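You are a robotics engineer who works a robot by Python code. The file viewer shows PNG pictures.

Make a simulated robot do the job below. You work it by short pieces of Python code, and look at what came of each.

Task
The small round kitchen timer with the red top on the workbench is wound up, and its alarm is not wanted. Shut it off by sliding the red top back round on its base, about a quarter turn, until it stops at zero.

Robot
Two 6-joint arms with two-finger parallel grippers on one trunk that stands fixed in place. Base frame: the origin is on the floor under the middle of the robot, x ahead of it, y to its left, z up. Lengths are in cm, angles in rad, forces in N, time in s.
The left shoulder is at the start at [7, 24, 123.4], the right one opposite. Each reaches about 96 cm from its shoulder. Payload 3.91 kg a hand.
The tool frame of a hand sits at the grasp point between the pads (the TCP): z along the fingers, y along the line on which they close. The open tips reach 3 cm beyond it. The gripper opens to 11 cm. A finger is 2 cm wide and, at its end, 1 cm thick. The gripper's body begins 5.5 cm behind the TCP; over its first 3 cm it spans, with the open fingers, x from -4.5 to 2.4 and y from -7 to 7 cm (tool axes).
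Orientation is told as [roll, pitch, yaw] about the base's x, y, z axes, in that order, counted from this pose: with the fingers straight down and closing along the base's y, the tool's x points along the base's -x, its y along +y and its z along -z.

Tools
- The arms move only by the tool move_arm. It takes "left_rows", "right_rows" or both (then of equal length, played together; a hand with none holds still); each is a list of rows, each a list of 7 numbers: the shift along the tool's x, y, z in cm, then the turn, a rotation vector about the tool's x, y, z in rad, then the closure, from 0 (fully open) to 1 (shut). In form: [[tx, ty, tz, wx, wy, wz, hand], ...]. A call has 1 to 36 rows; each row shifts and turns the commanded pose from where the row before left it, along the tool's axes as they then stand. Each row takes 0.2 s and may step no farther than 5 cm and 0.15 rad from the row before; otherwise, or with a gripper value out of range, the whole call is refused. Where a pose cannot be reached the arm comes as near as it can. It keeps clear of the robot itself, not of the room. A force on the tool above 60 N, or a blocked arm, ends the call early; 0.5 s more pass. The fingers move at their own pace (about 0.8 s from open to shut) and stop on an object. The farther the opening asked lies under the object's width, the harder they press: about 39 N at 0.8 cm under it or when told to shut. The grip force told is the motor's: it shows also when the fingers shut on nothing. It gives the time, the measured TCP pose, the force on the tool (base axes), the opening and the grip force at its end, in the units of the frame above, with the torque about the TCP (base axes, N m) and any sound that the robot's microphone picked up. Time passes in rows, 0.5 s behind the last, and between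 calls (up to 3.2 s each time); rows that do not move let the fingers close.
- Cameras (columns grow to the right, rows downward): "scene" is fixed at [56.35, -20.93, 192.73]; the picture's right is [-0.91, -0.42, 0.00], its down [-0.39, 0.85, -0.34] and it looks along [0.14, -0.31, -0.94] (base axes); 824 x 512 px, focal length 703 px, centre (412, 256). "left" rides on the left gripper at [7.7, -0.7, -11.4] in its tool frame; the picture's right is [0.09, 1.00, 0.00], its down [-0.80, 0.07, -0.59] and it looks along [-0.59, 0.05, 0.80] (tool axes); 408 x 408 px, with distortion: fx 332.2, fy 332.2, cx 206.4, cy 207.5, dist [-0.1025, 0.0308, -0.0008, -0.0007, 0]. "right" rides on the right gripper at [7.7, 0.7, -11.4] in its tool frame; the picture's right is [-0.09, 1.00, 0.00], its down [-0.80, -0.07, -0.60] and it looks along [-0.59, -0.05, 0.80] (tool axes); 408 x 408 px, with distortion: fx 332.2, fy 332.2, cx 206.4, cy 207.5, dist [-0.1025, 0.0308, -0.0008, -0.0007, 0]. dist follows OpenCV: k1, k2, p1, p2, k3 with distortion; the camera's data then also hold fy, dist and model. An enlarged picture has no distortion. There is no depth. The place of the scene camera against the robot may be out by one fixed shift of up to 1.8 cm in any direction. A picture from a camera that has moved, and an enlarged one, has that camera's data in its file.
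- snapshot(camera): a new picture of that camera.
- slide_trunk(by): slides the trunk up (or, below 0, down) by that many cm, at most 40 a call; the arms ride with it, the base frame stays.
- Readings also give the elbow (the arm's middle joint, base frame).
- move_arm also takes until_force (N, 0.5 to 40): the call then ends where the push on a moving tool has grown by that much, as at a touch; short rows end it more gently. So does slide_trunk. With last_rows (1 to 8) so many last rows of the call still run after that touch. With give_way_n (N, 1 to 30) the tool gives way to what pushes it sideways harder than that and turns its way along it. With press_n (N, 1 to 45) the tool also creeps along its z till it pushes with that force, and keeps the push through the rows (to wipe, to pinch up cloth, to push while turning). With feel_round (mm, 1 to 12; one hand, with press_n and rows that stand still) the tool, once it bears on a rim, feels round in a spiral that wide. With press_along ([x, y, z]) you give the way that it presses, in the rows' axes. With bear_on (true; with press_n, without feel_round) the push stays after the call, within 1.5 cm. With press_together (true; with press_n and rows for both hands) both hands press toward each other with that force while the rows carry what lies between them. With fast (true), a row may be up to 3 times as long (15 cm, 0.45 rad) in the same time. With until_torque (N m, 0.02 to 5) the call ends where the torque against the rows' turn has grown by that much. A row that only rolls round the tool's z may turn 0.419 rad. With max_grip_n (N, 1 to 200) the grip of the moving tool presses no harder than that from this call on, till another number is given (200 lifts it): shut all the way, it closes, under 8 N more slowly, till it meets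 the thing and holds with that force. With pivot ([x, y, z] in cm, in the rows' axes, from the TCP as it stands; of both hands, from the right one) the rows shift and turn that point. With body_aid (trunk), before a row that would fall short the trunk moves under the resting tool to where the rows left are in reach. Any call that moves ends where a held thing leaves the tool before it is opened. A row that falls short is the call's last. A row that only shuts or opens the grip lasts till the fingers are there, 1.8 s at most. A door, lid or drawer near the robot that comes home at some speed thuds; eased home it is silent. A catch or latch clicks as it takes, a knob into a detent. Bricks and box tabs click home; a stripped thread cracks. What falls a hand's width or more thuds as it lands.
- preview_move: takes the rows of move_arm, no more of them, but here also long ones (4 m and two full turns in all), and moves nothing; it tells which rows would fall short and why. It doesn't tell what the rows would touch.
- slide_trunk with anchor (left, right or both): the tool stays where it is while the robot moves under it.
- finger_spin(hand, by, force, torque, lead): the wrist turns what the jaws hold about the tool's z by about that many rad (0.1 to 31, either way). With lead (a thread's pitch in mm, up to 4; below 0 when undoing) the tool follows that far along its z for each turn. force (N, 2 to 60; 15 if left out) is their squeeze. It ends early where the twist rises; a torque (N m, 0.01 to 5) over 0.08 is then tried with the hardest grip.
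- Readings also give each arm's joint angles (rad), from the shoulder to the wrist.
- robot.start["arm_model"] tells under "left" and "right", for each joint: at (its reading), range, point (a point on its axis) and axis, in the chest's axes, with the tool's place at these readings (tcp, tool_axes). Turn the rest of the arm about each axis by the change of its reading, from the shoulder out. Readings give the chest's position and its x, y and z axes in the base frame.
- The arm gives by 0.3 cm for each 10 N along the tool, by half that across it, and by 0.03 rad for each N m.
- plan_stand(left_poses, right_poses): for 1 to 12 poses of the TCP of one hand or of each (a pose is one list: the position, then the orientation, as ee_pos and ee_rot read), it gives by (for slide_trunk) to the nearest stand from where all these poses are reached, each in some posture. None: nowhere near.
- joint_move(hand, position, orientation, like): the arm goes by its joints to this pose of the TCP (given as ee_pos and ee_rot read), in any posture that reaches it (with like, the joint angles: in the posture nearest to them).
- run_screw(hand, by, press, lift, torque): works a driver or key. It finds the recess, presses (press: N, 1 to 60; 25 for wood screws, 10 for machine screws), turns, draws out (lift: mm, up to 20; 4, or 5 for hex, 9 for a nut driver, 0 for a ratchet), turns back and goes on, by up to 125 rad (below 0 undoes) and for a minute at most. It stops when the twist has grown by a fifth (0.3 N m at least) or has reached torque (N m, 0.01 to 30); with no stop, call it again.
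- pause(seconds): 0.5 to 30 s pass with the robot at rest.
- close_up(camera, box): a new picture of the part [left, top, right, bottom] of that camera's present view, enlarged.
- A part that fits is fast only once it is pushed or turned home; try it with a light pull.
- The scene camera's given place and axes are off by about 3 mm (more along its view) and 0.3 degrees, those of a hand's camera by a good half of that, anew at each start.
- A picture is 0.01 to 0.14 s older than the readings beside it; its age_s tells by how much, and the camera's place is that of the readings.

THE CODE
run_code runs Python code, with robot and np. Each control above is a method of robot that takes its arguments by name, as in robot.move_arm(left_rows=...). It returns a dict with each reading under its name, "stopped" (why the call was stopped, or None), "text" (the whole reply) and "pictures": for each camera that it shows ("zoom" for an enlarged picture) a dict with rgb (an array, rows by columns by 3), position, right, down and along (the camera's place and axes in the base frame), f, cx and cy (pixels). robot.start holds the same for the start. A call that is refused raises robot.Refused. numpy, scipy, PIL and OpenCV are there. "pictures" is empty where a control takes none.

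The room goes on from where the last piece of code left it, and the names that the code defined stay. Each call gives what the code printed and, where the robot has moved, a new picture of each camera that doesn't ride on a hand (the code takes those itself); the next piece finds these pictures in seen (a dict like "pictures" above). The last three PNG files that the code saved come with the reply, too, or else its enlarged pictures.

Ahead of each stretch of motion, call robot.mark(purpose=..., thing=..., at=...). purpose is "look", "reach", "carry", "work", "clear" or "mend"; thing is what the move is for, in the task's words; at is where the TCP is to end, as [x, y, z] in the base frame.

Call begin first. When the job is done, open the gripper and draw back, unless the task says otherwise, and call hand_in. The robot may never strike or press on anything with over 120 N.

Request:
begin()

```text
The code runs in /workdir/runs/start0.
time: 0.0
left_ee_pos: [72.39, 23.92, 92.02]
left_ee_rot: [0.001, 0.0, -0.001]
left_wrist_force: [0.1, 0.3, -0.5]
left_moment: [0.01, -0.01, 0.01]
left_width: 11.0
left_grasp_force: 0.1
left_joint angles: [0.84, 0.0, 0.0, 1.18, 0.0, -2.016, 0.0]
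left_elbow: [38.74, 23.98, 97.64]
right_ee_pos: [41.88, -46.23, 107.76]
right_ee_rot: [0.003, 0.002, -0.001]
right_wrist_force: [1.0, 0.4, 0.0]
right_moment: [-0.01, 0.0, -0.01]
right_width: 11.01
right_grasp_force: 0.0
right_joint angles: [-0.138, 1.929, 0.0, 2.131, 1.803, -1.264, 0.548]
right_elbow: [11.07, -62.52, 137.09]
trunk travel left (down, up): [-72.9, 21.1]
chest position: [0.26, -0.11, 123.3]
chest axes: [[1.0, -0.0002, -0.003], [0.0002, 1.0, 0.0013], [0.003, -0.0013, 1.0]]
at 0 s; pictures: scene
```

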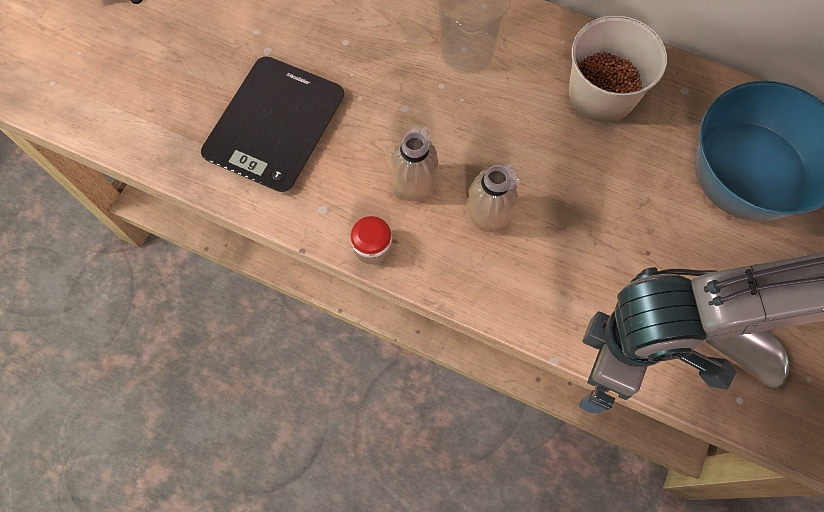

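```python
import numpy as np
from PIL import Image
print(robot.start.keys())
print(robot.start['arm_model'])
s=robot.start['pictures']['scene']
print({k:v for k,v in s.items() if k!='rgb'})
z=robot.close_up(camera='scene',box=[330,198,414,282])
p=z['pictures']['zoom']; print({k:v for k,v in p.items() if k!='rgb'},p['rgb'].shape)
Image.fromarray(p['rgb']).save('z.png')
pz=p
for c in ['left','right']:
    r=robot.snapshot(camera=c)
    p=r['pictures'][c]; print({k:v for k,v in p.items() if k!='rgb'})
    Image.fromarray(p['rgb']).save(c+'.png')
```

```text
dict_keys(['stopped', 'text', 'time', 'left_ee_pos', 'left_ee_rot', 'left_wrist_force', 'left_moment', 'left_width', 'left_grasp_force', 'left_joint angles', 'left_elbow', 'right_ee_pos', 'right_ee_rot', 'right_wrist_force', 'right_moment', 'right_width', 'right_grasp_force', 'right_joint angles', 'right_elbow', 'trunk travel left (down, up)', 'chest position', 'chest axes', 'pictures', 'arm_model'])
{'left': {'at': [0.83863, 0.00052, 0.0, 1.18054, 0.00052, -2.01586, -0.00035], 'range': [[-1.15192, 2.96706], [-0.40143, 2.56563], [0.0, 0.0], [0.03491, 2.51327], [-2.86234, 2.86234], [-2.00713, 2.00713], [-3.00197, 3.00197]], 'point': [[6.63, 16.75, 0.07], [6.63, 24.17, 0.06], [15.8, 24.16, -8.14], [38.54, 24.15, -25.77], [49.78, 24.16, -22.54], [71.81, 24.18, -11.86], [71.84, 24.17, -17.36]], 'axis': [[0.0, -1.0, 0.0013], [0.6662, 0.001, 0.7458], [0.0, 0.0, 0.0], [0.0004, -1.0, 0.001], [-0.8998, -0.0008, -0.4362], [0.0002, -1.0, 0.0015], [-0.0064, 0.0015, 1.0]], 'slides': [False, False, False, False, False, False, False], 'tcp': [71.93, 24.15, -30.86], 'tool_axes': [[-1.0, 0.0001, -0.0064], [0.0001, 1.0, -0.0015], [0.0064, -0.0015, -1.0]]}, 'right': {'at': [-0.13753, 1.92824, 0.0, 2.13035, 1.80327, -1.26432, 0.54838], 'range':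 [[-1.15192, 2.96706], [-0.40143, 2.56563], [0.0, 0.0], [0.03491, 2.51327], [-2.86234, 2.86234], [-2.00713, 2.00713], [-3.00197, 3.00197]], 'point': [[6.63, -16.41, 0.11], [6.63, -23.83, 0.12], [7.21, -35.35, 4.4], [10.54, -62.23, 14.12], [21.06, -58.09, 11.13], [41.01, -45.93, 3.82], [41.03, -45.93, -1.68]], 'axis': [[0.0, -1.0, 0.0013], [-0.991, 0.0002, 0.1342], [0.0, 0.0, 0.0], [0.1257, 0.3511, 0.9279], [0.8149, 0.4968, -0.2984], [0.5216, -0.8532, 0.0039], [0.005, -0.0015, -1.0]], 'slides': [False, False, False, False, False, False, False], 'tcp': [41.1, -45.96, -15.18], 'tool_axes': [[-1.0, -0.0003, -0.005], [-0.0003, 1.0, -0.0015], [0.005, -0.0015, -1.0]]}}
{'position': array([ 56.35, -20.93, 192.73]), 'right': array([-0.9082, -0.4185,  0.    ]), 'down': array([-0.3938,  0.8546, -0.3386]), 'along': array([ 0.1417, -0.3075, -0.9409]), 'f': 703.4, 'cx': 412.0, 'cy': 256.0, 'age_s': 0.087}
{'position': array([ 56.35, -20.93, 192.73]), 'right': array([-0.9082, -0.4185,  0.    ]), 'down': array([-0.3938,  0.8546, -0.3386]), 'along': array([ 0.1417, -0.3075, -0.9409]), 'f': 4287.1, 'cx': 655.8, 'cy': 353.5, 'age_s': 0.087} (512, 824, 3)
{'position': array([ 64.77,  23.29, 103.59]), 'right': array([-8.86e-02,  9.96e-01,  5.00e-04]), 'down': array([0.7995, 0.0708, 0.5965]), 'along': array([ 0.5941,  0.0532, -0.8026]), 'f': 332.2, 'cx': 206.4, 'cy': 207.5, 'fy': 332.2, 'dist': array([-0.1025,  0.0308, -0.0008, -0.0007,  0.    ]), 'model': 'radial', 'age_s': 0.096}
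{'position': array([ 33.93, -45.53, 119.17]), 'right': array([0.0887, 0.996 , 0.0013]), 'down': array([ 0.8013, -0.072 ,  0.594 ]), 'along': array([ 0.5917, -0.0516, -0.8045]), 'f': 332.2, 'cx': 206.4, 'cy': 207.5, 'fy': 332.2, 'dist': array([-0.1025,  0.0308, -0.0008, -0.0007,  0.    ]), 'model': 'radial', 'age_s': 0.096}
at 0 s; pictures: z.png, left.png, right.png
```

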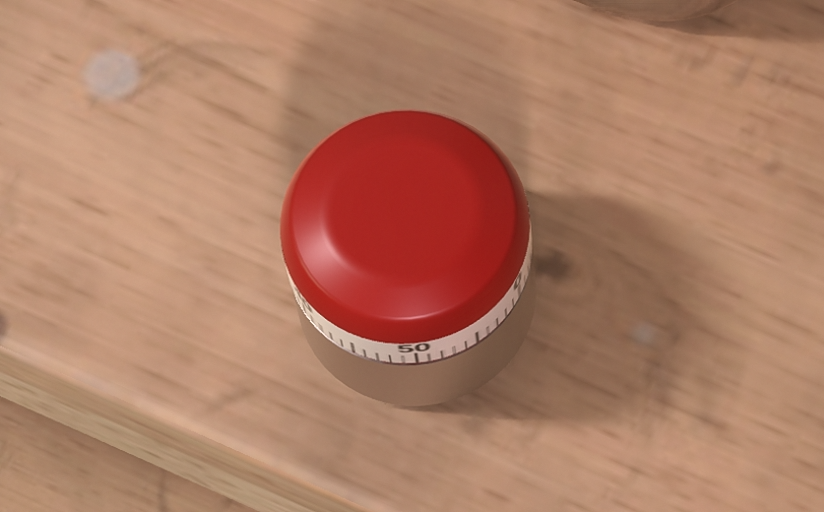

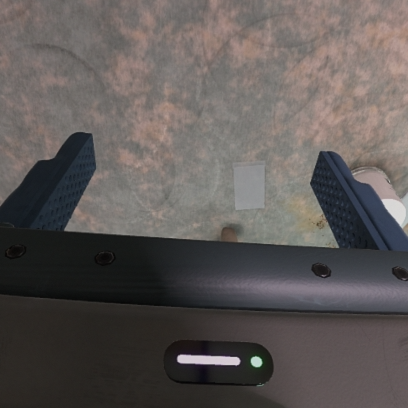

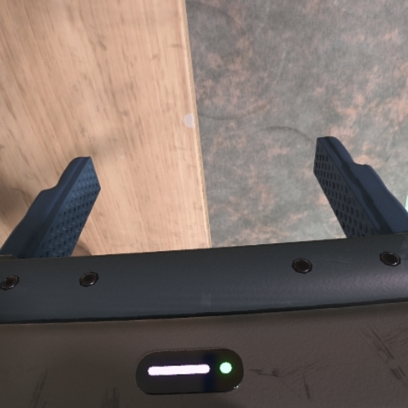

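```python
import cv2
def ray(p,u,v):
    if 'dist' in p and p.get('dist') is not None:
        K=np.array([[p['f'],0,p['cx']],[0,p.get('fy',p['f']),p['cy']],[0,0,1]])
        x,y=cv2.undistortPoints(np.array([[[u,v]]],float),K,np.array(p['dist']))[0,0]
    else:
        x=(u-p['cx'])/p['f'];y=(v-p['cy'])/p['f']
    d=np.array(p['along'])+x*np.array(p['right'])+y*np.array(p['down'])
    return np.array(p['position'],float),d/np.linalg.norm(d)
def onz(p,u,v,z):
    o,d=ray(p,u,v);return o+d*(z-o[2])/d[2]
def tri(rs):
    A=np.zeros((3,3));b=np.zeros(3)
    for o,d in rs:
        M=np.eye(3)-np.outer(d,d);A+=M;b+=M@o
    X=np.linalg.solve(A,b)
    return X,[np.linalg.norm(np.cross(X-o,d)) for o,d in rs]
def proj(p,X):
    X=np.atleast_2d(X)-p['position']
    c=np.stack([X@p['right'],X@p['down'],X@p['along']],1)
    K=np.array([[p['f'],0,p['cx']],[0,p.get('fy',p['f']),p['cy']],[0,0,1]])
    return cv2.projectPoints(c,np.zeros(3),np.zeros(3),K,np.array(p.get('dist',np.zeros(5)),float))[0][:,0]
pr0=p
print(tri([ray(s,553,361),ray(pr0,188,121)]))
for zz in [70,75,80,85,90]:
    print(zz,onz(s,371,235,zz),onz(s,553,361,zz),onz(pr0,188,121,zz))
z=robot.close_up(camera='scene',box=[280,100,600,320]); Image.fromarray(z['pictures']['zoom']['rgb']).save('a.png')
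z=robot.close_up(camera='scene',box=[520,280,720,430]); Image.fromarray(z['pictures']['zoom']['rgb']).save('b.png')
```

```text
(array([ 45.91249432, -48.45447105,  88.77591513]), [np.float64(0.14048682076945315), np.float64(0.14048682076945523)])
70 [ 83.56424555 -61.6233237   70.        ] [ 44.07784227 -53.58803659  70.        ] [ 53.22163058 -50.04726431  70.        ]
75 [ 82.45554167 -59.96548439  75.        ] [ 44.57780796 -52.25755355  75.        ] [ 51.25990284 -49.58791265  75.        ]
80 [ 81.34683778 -58.30764508  80.        ] [ 45.07777364 -50.92707052  80.        ] [ 49.2981751  -49.12856098  80.        ]
85 [ 80.2381339  -56.64980577  85.        ] [ 45.57773933 -49.59658748  85.        ] [ 47.33644736 -48.66920931  85.        ]
90 [ 79.12943002 -54.99196646  90.        ] [ 46.07770502 -48.26610444  90.        ] [ 45.37471962 -48.20985764  90.        ]
at 0 s; pictures: a.png, b.png
```

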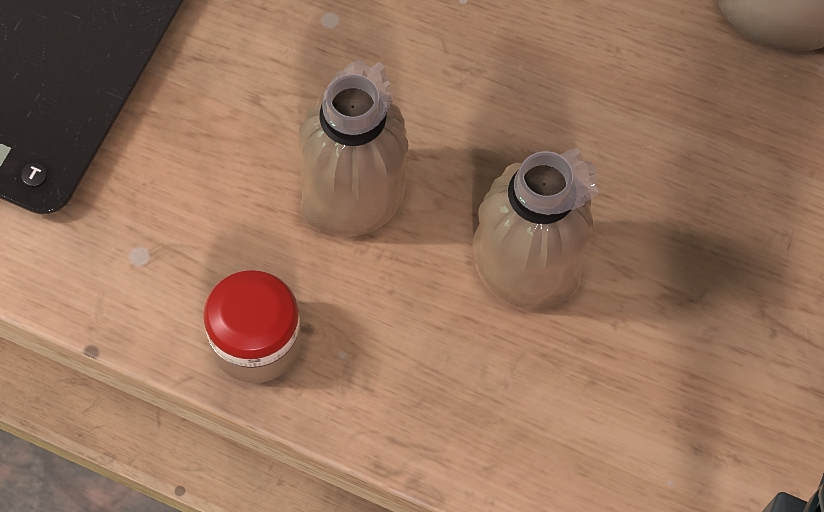

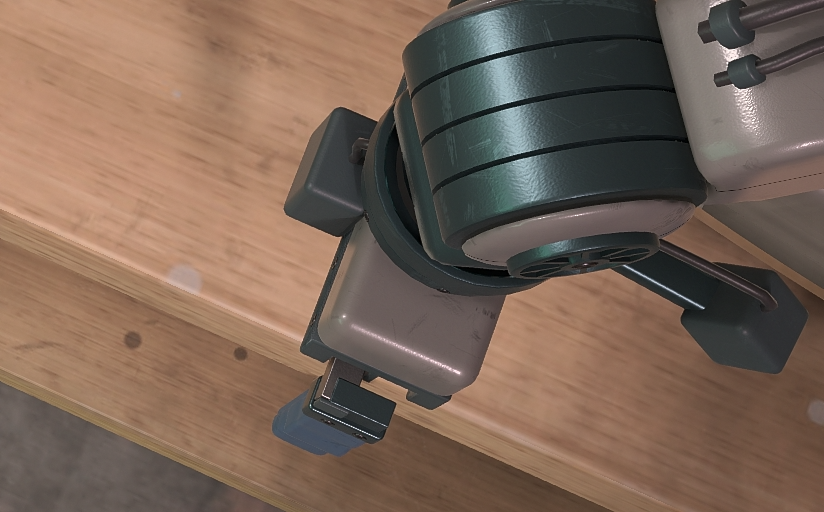

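```python
z=robot.close_up(camera='scene',box=[550,350,660,430]); pf=z['pictures']['zoom']
im=pf['rgb'].copy()
T=np.array(robot.start['right_ee_pos'])
for dx in(-1,1):
  for dy in (5.5,6.5):
    for dz in (-3,0,3):
      u,v=proj(pf,T+[dx,dy,dz])[0]; cv2.circle(im,(int(u),int(v)),3,(255,255,0) if dz==-3 else (255,0,0),-1)
Image.fromarray(im).save('a.png')
z=robot.close_up(camera='right',box=[0,0,260,260]); prz=z['pictures']['zoom'];Image.fromarray(prz['rgb']).save('b.png')
for P in ([78.3,-53.7,94],[77.3,-53.2,94],[76.3,-53,94],[79.3,-54.2,94]):
    r=robot.plan_stand(right_poses=[P+[0,0,y] for y in (0,0.8,1.6)])
    print(P,r['text'])
```

```text
[78.3, -53.7, 94] by: None
[77.3, -53.2, 94] by: None
[76.3, -53, 94] by: None
[79.3, -54.2, 94] by: None
at 0 s; pictures: scene, a.png, b.png
```

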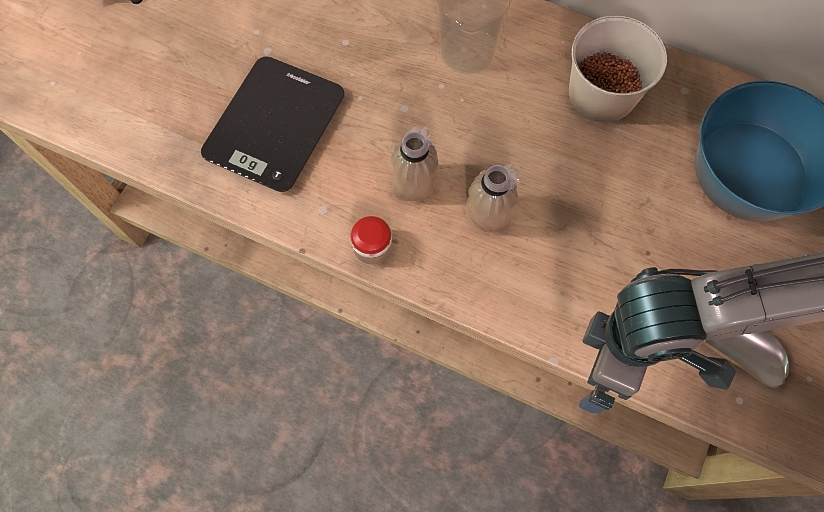

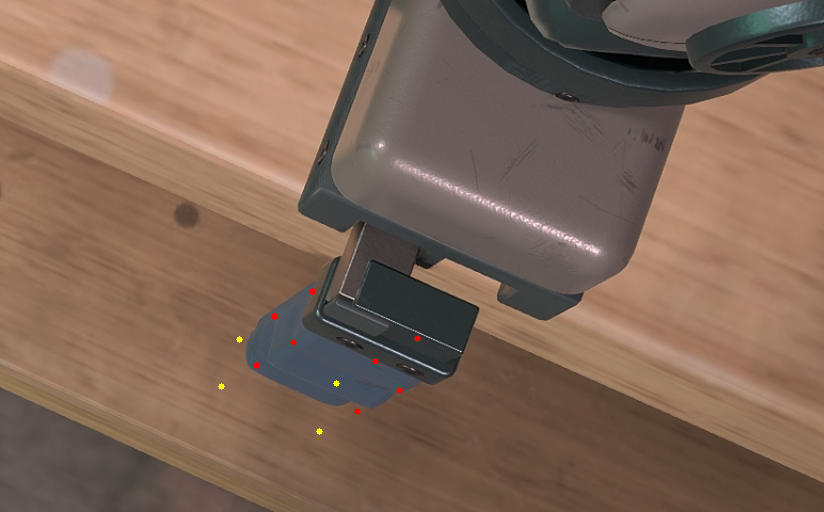

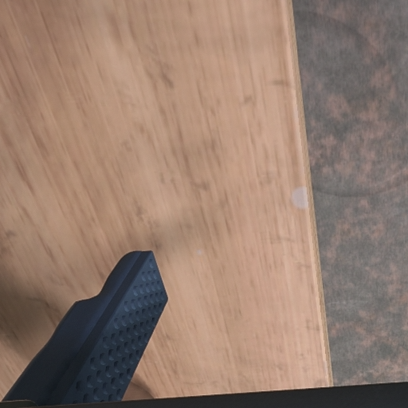

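```python
from scipy.spatial.transform import Rotation as Rot
R0=np.diag([-1.,1,-1])
def Rof(rpy): return Rot.from_euler('xyz',rpy).as_matrix()@R0
def rpyof(R): return Rot.from_matrix(R@R0.T).as_euler('xyz')
def Rz(a): return Rot.from_rotvec([0,0,a]).as_matrix()
SR=np.array([6.89,-23.94]);SL=np.array([6.89,24.06])
C=np.array([78.4,-53.3,94.])
u=(C[:2]-SR);print(np.linalg.norm(u));u/=np.linalg.norm(u);u3=np.r_[u,0]
for d in (68,70,72,73,74,75,76,77):
    P=list(SR+u*d)+[94]
    print(d,[robot.plan_stand(right_poses=[P+[0,0,y]])['by'] for y in (-0.8,0,0.8,1.6)])
ax=np.cross([0,0,-1],u3)
for lean in (0.05,0.1,0.15,0.2,0.3,0.5,0.8,1.2,1.5):
    L=Rot.from_rotvec(ax*lean).as_matrix()
    print(lean,[robot.plan_stand(right_poses=[list(C)+list(rpyof(L@Rz(y)@R0))])['by'] for y in (-1.2,-0.4,0.4,1.2)])
def rows_to(p0,Ra,p1,Rb,g):
    return [list(Ra.T@(np.array(p1)-p0))+list(Rot.from_matrix(Ra.T@Rb).as_rotvec())+[g]]
Rs=Rof(robot.start['right_ee_rot'])
print(robot.preview_move(right_rows=rows_to(T,Rs,C,R0,0))['text'])
print(robot.preview_move(right_rows=rows_to(T,Rs,C+[0,0,10],R0,0))['text'])
```

```text
77.30258533839603
68 [0.0, 0.0, 0.0, 0.0]
70 [0.0, 0.0, 0.0, 0.0]
72 [-10.0, -10.0, -10.0, -10.0]
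73 [-10.0, -10.0, -10.0, -10.0]
74 [None, None, None, None]
75 [None, None, None, None]
76 [None, None, None, None]
77 [None, None, None, None]
0.05 [None, None, None, None]
0.1 [None, None, None, None]
0.15 [None, None, None, None]
0.2 [None, None, None, None]
0.3 [-10.0, -10.0, -10.0, -10.0]
0.5 [-10.0, -10.0, -10.0, -10.0]
0.8 [-10.0, -10.0, -10.0, -10.0]
1.2 [-10.0, -10.0, -10.0, -10.0]
1.5 [-10.0, -10.0, -10.0, -10.0]
right hand would fall short: row 1 (row 1: joint 2 at its end (1 is at the shoulder); short by 18.0 cm and 0.0 rad; the last pose is in reach with the trunk moved by -5.0 cm; with body_aid the robot looks for a place from which the rows are in reach)
right hand would fall short: row 1 (row 1: joint 2 at its end (1 is at the shoulder); short by 16.8 cm and 0.0 rad; another posture of the arm reaches the last pose; with body_aid the robot looks for a place from which the rows are in reach)
at 0 s; pictures: scene
```

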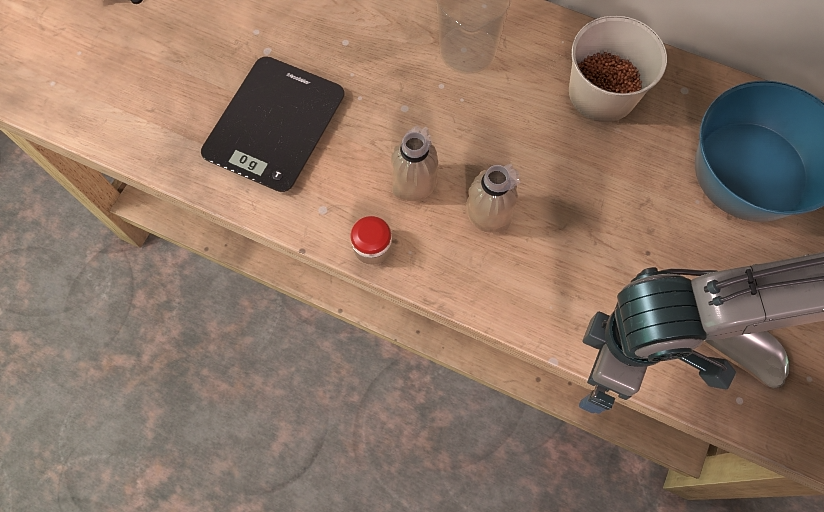

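```python
am=robot.start['arm_model']['right']
CH=np.array(robot.start['chest position']);CA=np.array(robot.start['chest axes']).T
def fk(q,pts=False):
    Rm=np.eye(3);t=np.zeros(3);P=[]
    for i in range(7):
        a=np.array(am['axis'][i]);pt=np.array(am['point'][i])
        P.append(CH+CA@(Rm@pt+t))
        if np.linalg.norm(a)<.5: continue
        Ri=Rot.from_rotvec(a/np.linalg.norm(a)*(q[i]-am['at'][i])).as_matrix()
        t=t+Rm@(pt-Ri@pt);Rm=Rm@Ri
    pos=CH+CA@(Rm@np.array(am['tcp'])+t);Rt=CA@Rm@np.array(am['tool_axes']).T
    return (pos,Rt,P) if pts else (pos,Rt)
from scipy.optimize import least_squares
idx=[0,1,3,4,5,6]
def ik(pos,Rt,q0):
    def f(x):
        q=np.zeros(7);q[idx]=x;p_,R_=fk(q)
        return np.r_[p_-pos,20*Rot.from_matrix(R_@Rt.T).as_rotvec()]
    rg=np.array(am['range'])[idx]
    r=least_squares(f,np.clip(np.array(q0)[idx],rg[:,0]+1e-3,rg[:,1]-1e-3),bounds=(rg[:,0],rg[:,1]));q=np.zeros(7);q[idx]=r.x
    return q,np.linalg.norm(r.fun)
q0=np.array(robot.start['right_joint angles']);print(fk(q0)[0])
np.set_printoptions(precision=3,suppress=True,linewidth=150)
az0=np.arctan2(u[1],u[0]);print(az0)
for lean in (0.3,0.4):
    q=[1.2,.4,0,.7,0,-1.4,0]
    for y in az0+np.array([-1,-.8,-.4,0,.4,.8,1,1.2]):
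        q,e=ik(np.array([78.4,-53.3,95]),Rof([0,-lean,y]),q);print(lean,round(y,2),q,round(e,3))
z=robot.close_up(camera='scene',box=[338,208,406,272]); pz=z['pictures']['zoom']
im=Image.fromarray(pz['rgb']);print(im.size,pz['f']);im.resize((im.size[0]*2,im.size[1]*2),Image.LANCZOS).save('a.png')
for nm,uv,zz in [('b1 base',(415,180),89),('b2 base',(490,209),89),('b1 top',(416,143),101),('b2 top',(498,178),101),('b1 top',(416,143),104),('b2 top',(498,178),104),('scale',(287,190),90)]:
    print(nm,onz(s,*uv,zz))
```

```text
[ 41.29154251 -46.04668025 107.93185843]
-0.3895867723076035
0.3 -1.39 [ 1.151  0.334  0.     0.56  -0.131 -1.591  1.08 ] 0.0
0.3 -1.19 [ 1.1    0.348  0.     0.656 -0.077 -1.59   0.883] 0.0
0.3 -0.79 [ 1.036  0.381  0.     0.771  0.053 -1.57   0.491] 0.0
0.3 -0.39 [ 1.01   0.416  0.     0.808  0.198 -1.551  0.091] 0.0
0.3 0.01 [ 1.022  0.446  0.     0.772  0.333 -1.547 -0.324] 0.0
0.3 0.41 [ 1.078  0.463  0.     0.657  0.427 -1.559 -0.76 ] 0.0
0.3 0.61 [ 1.127  0.466  0.     0.562  0.449 -1.564 -0.986] 0.0
0.3 0.81 [ 1.2    0.464  0.     0.425  0.446 -1.558 -1.222] 0.0
0.4 -1.39 [ 1.104  0.316  0.     0.64  -0.218 -1.584  1.096] 0.0
0.4 -1.19 [ 1.046  0.333  0.     0.749 -0.15  -1.571  0.9  ] 0.0
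0.4 -0.79 [ 0.97   0.377  0.     0.882  0.018 -1.532  0.514] 0.0
0.4 -0.39 [ 0.937  0.425  0.     0.925  0.212 -1.498  0.118] 0.0
0.4 0.01 [ 0.949  0.466  0.     0.883  0.399 -1.491 -0.301] 0.0
0.4 0.41 [ 1.012  0.489  0.     0.75   0.535 -1.517 -0.747] 0.0
0.4 0.61 [ 1.069  0.492  0.     0.642  0.569 -1.537 -0.98 ] 0.0
0.4 0.81 [ 1.152  0.49   0.     0.487  0.571 -1.547 -1.226] 0.0
(824, 512) 5626.8
b1 base [ 77.04  -66.998  89.   ]
b2 base [ 63.953 -67.358  89.   ]
b1 top [ 77.024 -67.2   101.   ]
b2 top [ 63.898 -66.973 101.   ]
b1 top [ 76.348 -65.687 104.   ]
b2 top [ 63.651 -65.468 104.   ]
scale [ 94.774 -56.334  90.   ]
at 0 s; pictures: a.png
```

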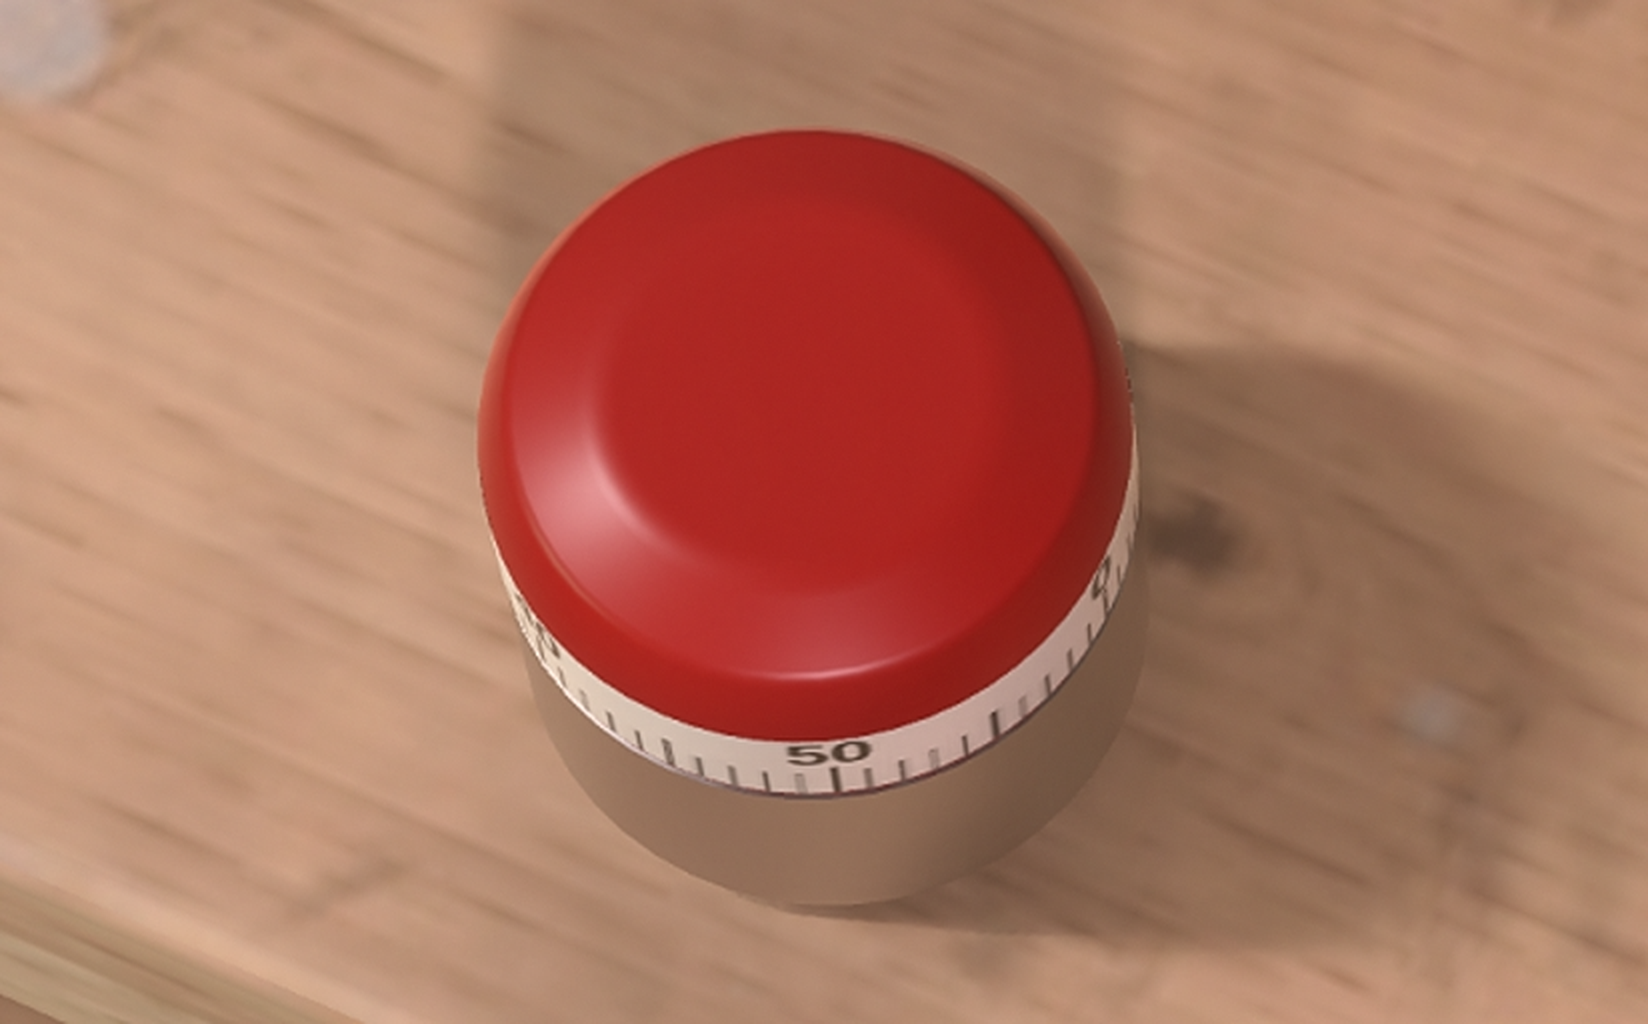

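```python
W1=np.array([66,-61,110.]);O1=[0,-0.2,-0.2]
q1,e=ik(W1,Rof(O1),[0.9,.8,0,1.4,0.8,-1.6,0]);print(q1,e)
for t in np.linspace(0,1,11):
    pos,Rt,P=fk(q0+(q1-q0)*t,True)
    print(round(t,1),pos,rpyof(Rt),'elb',P[3],'cam',pos+Rt@[7.7,.7,-11.4])
def campose(pos,Rt):
    return dict(position=pos+Rt@[7.7,.7,-11.4],right=Rt@[-.089,.996,0],down=Rt@[-.8,-.07,-.596],along=Rt@[-.594,-.053,.803],f=332.2,cx=206.4,cy=207.5,dist=pr0['dist'])
cp=campose(W1,Rof(O1));Ct=np.array([78.4,-53.3,92])
print(proj(cp,Ct),np.degrees(np.arctan2(*(cp['position']-Ct)[[1,0]])))
for O in ([0,-.3,0],[0,-.35,0],[0,-.3,-.2],[0,-.3,.2]):
    cp=campose(W1,Rof(O));print(O,proj(cp,Ct),np.degrees(np.arctan2(*(cp['position']-Ct)[[1,0]])))
```

```text
[ 0.988  0.699  0.     1.179  0.495 -2.007 -0.1  ] 0.5431888576513303
0.0 [ 41.292 -46.047 107.932] [-0.001 -0.002  0.001] elb [ 10.84  -62.35  137.335] cam [ 33.571 -45.346 119.318]
0.1 [ 44.699 -50.622 109.874] [-0.038 -0.137 -0.008] elb [  9.123 -63.823 132.872] cam [ 35.523 -49.41  120.077]
0.2 [ 47.349 -55.162 111.486] [-0.073 -0.248 -0.032] elb [  8.473 -64.694 128.118] cam [ 37.159 -53.302 120.567]
0.3 [ 49.425 -59.395 112.518] [-0.098 -0.332 -0.069] elb [  8.928 -64.95  123.333] cam [ 38.622 -56.834 120.672]
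0.4 [ 51.189 -63.034 112.85 ] [-0.108 -0.388 -0.115] elb [ 10.464 -64.586 118.779] cam [ 40.101 -59.812 120.362]
0.5 [ 52.922 -65.803 112.511] [-0.104 -0.415 -0.165] elb [ 12.996 -63.608 114.706] cam [ 41.796 -62.053 119.714]
0.6 [ 54.872 -67.473 111.679] [-0.087 -0.416 -0.209] elb [ 16.383 -62.032 111.336] cam [ 43.871 -63.406 118.903]
0.7 [ 57.194 -67.878 110.643] [-0.064 -0.392 -0.241] elb [ 20.434 -59.88  108.852] cam [ 46.421 -63.763 118.177]
0.8 [ 59.928 -66.939 109.758] [-0.039 -0.348 -0.252] elb [ 24.923 -57.185 107.388] cam [ 49.449 -63.065 117.816]
0.9 [ 62.986 -64.668 109.38 ] [-0.015 -0.29  -0.239] elb [ 29.597 -53.988 107.021] cam [ 52.861 -61.304 118.093]
1.0 [ 66.17  -61.158 109.809] [ 0.003 -0.222 -0.2  ] elb [ 34.192 -50.337 107.765] cam [ 56.476 -58.511 119.231]
[[310.632 132.563]] -166.96493014836742
[0, -0.3, 0] [[285.958 126.94 ]] -163.1588089130584
[0, -0.35, 0] [[285.82  116.203]] -163.44076831691305
[0, -0.3, -0.2] [[310.814 111.492]] -167.89689426583283
[0, -0.3, 0.2] [[260.249 138.062]] -158.36041758784538
at 0 s; pictures: none, as the robot has not moved
```

```python
W1=np.array([67,-62.5,110.5]);O1=[0,-0.38,0.1]
q1,e=ik(W1,Rof(O1),[0.9,.8,0,1.4,0.8,-1.6,0]);print(q1,e)
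low=[]
for t in np.linspace(0,1,11):
    pos,Rt,P=fk(q0+(q1-q0)*t,True)
    low.append(min((pos+Rt@[0,sg*6.5,3])[2] for sg in(-1,1)))
print(np.array(low))
assert e<0.05 and min(low[4:])>105.5
robot.mark(purpose='reach',thing='red top of the kitchen timer',at=list(W1))
r=robot.joint_move(hand='right',position=list(W1),orientation=O1,like=list(q1))
print(r['text'])
p1=robot.snapshot(camera='right')['pictures']['right'];Image.fromarray(p1['rgb']).resize((816,816),Image.LANCZOS).save('a.png')
uu,vv=proj(p1,Ct)[0]
z1=robot.close_up(camera='right',box=[int(uu-50),int(vv-50),int(uu+50),int(vv+50)])['pictures']['zoom'];print(z1['rgb'].shape)
Image.fromarray(z1['rgb']).resize((1224,1224),Image.LANCZOS).save('b.png')
```

```text
[ 0.955  0.769  0.     1.184  0.689 -1.862 -0.359] 5.279167569644446e-11
[104.926 106.795 108.409 109.556 110.115 110.081 109.567 108.788 108.025 107.578 107.714]
time: 4.2
left_ee_pos: [72.38, 23.94, 92.02]
left_ee_rot: [0.001, 0.0, -0.001]
left_wrist_force: [0.0, -0.6, -0.2]
left_moment: [-0.01, 0.01, -0.02]
left_width: 11.0
left_grasp_force: 0.1
left_joint angles: [0.838, 0.0, 0.0, 1.183, 0.0, -2.018, -0.002]
left_elbow: [38.74, 23.98, 97.64]
right_ee_pos: [67.03, -62.53, 110.55]
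right_ee_rot: [0.0, -0.378, 0.096]
right_wrist_force: [-0.3, -0.2, 0.5]
right_moment: [0.04, -0.01, 0.01]
right_width: 11.01
right_grasp_force: 0.0
right_joint angles: [0.942, 0.78, 0.0, 1.211, 0.705, -1.871, -0.34]
right_elbow: [31.78, -52.63, 107.8]
trunk travel left (down, up): [-72.9, 21.1]
chest position: [0.46, -0.21, 123.32]
chest axes: [[1.0, 0.0, -0.0037], [0.0, 1.0, 0.0014], [0.0037, -0.0014, 1.0]]
(408, 408, 3)
at 4 s; pictures: scene, a.png, b.png
```

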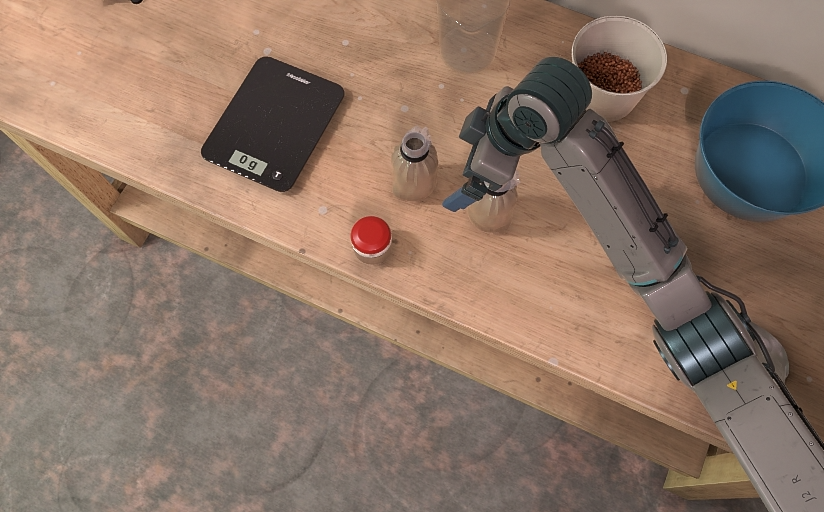

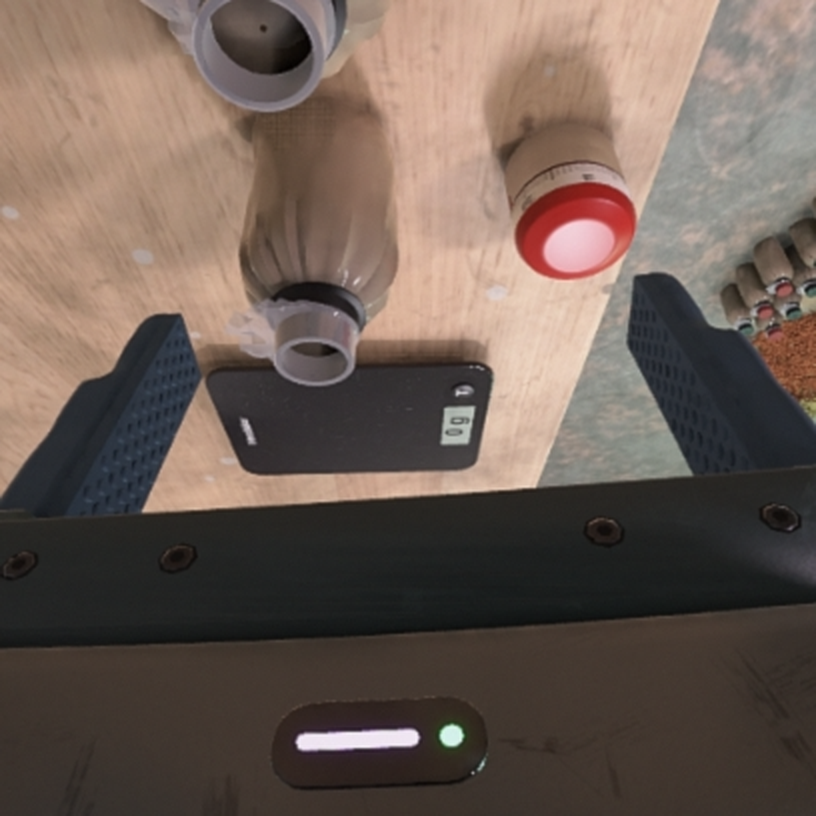

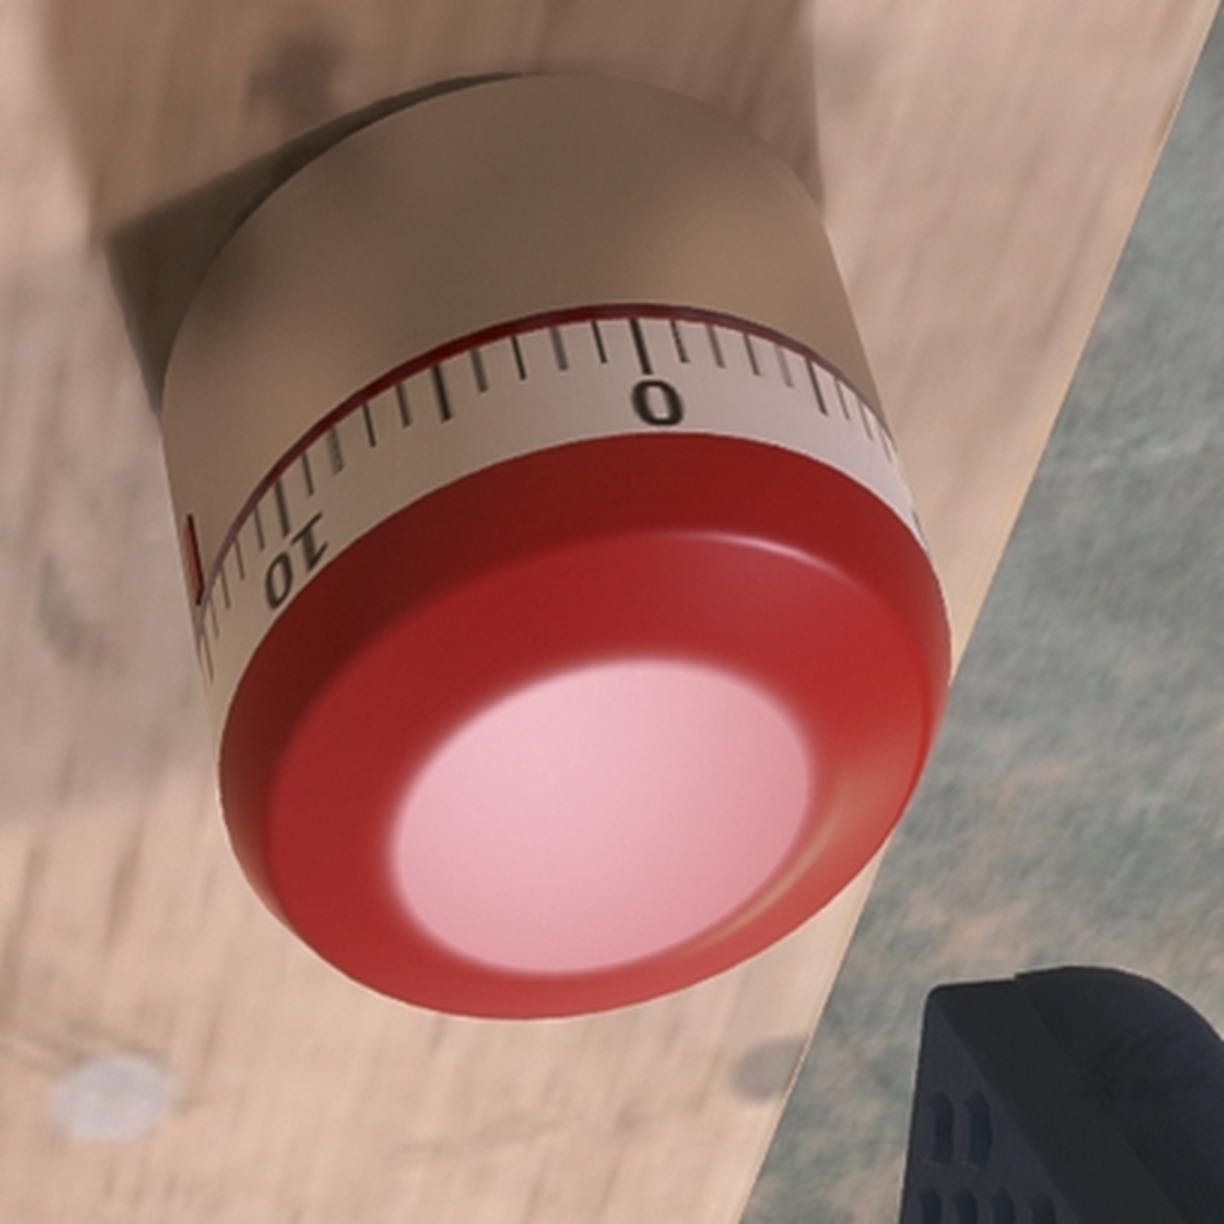

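```python
zb=robot.close_up(camera='right',box=[200,0,370,170])['pictures']['zoom'];Image.fromarray(zb['rgb']).resize((1224,1224),Image.LANCZOS).save('a.png')
zs=robot.close_up(camera='scene',box=[290,190,430,277])['pictures']['zoom'];Image.fromarray(zs['rgb']).resize((1648,1024),Image.LANCZOS).save('b.png')
zf=robot.close_up(camera='scene',box=[395,115,535,220])['pictures']['zoom'];
im=cv2.resize(zf['rgb'],None,fx=2,fy=2,interpolation=cv2.INTER_CUBIC)
Pn=np.array(r['right_ee_pos']);Rn=Rof(r['right_ee_rot'])
for dx in(-1,1):
  for dy in (5.5,6.5):
    for dz in (3,0):
      a,b=proj(zf,Pn+Rn@[dx,dy,dz])[0]*2; cv2.circle(im,(int(a),int(b)),3,(255,255,0) if dz==3 else (255,0,0),-1)
Image.fromarray(im).save('c.png')
```

```text
at 4 s; pictures: a.png, b.png, c.png
```

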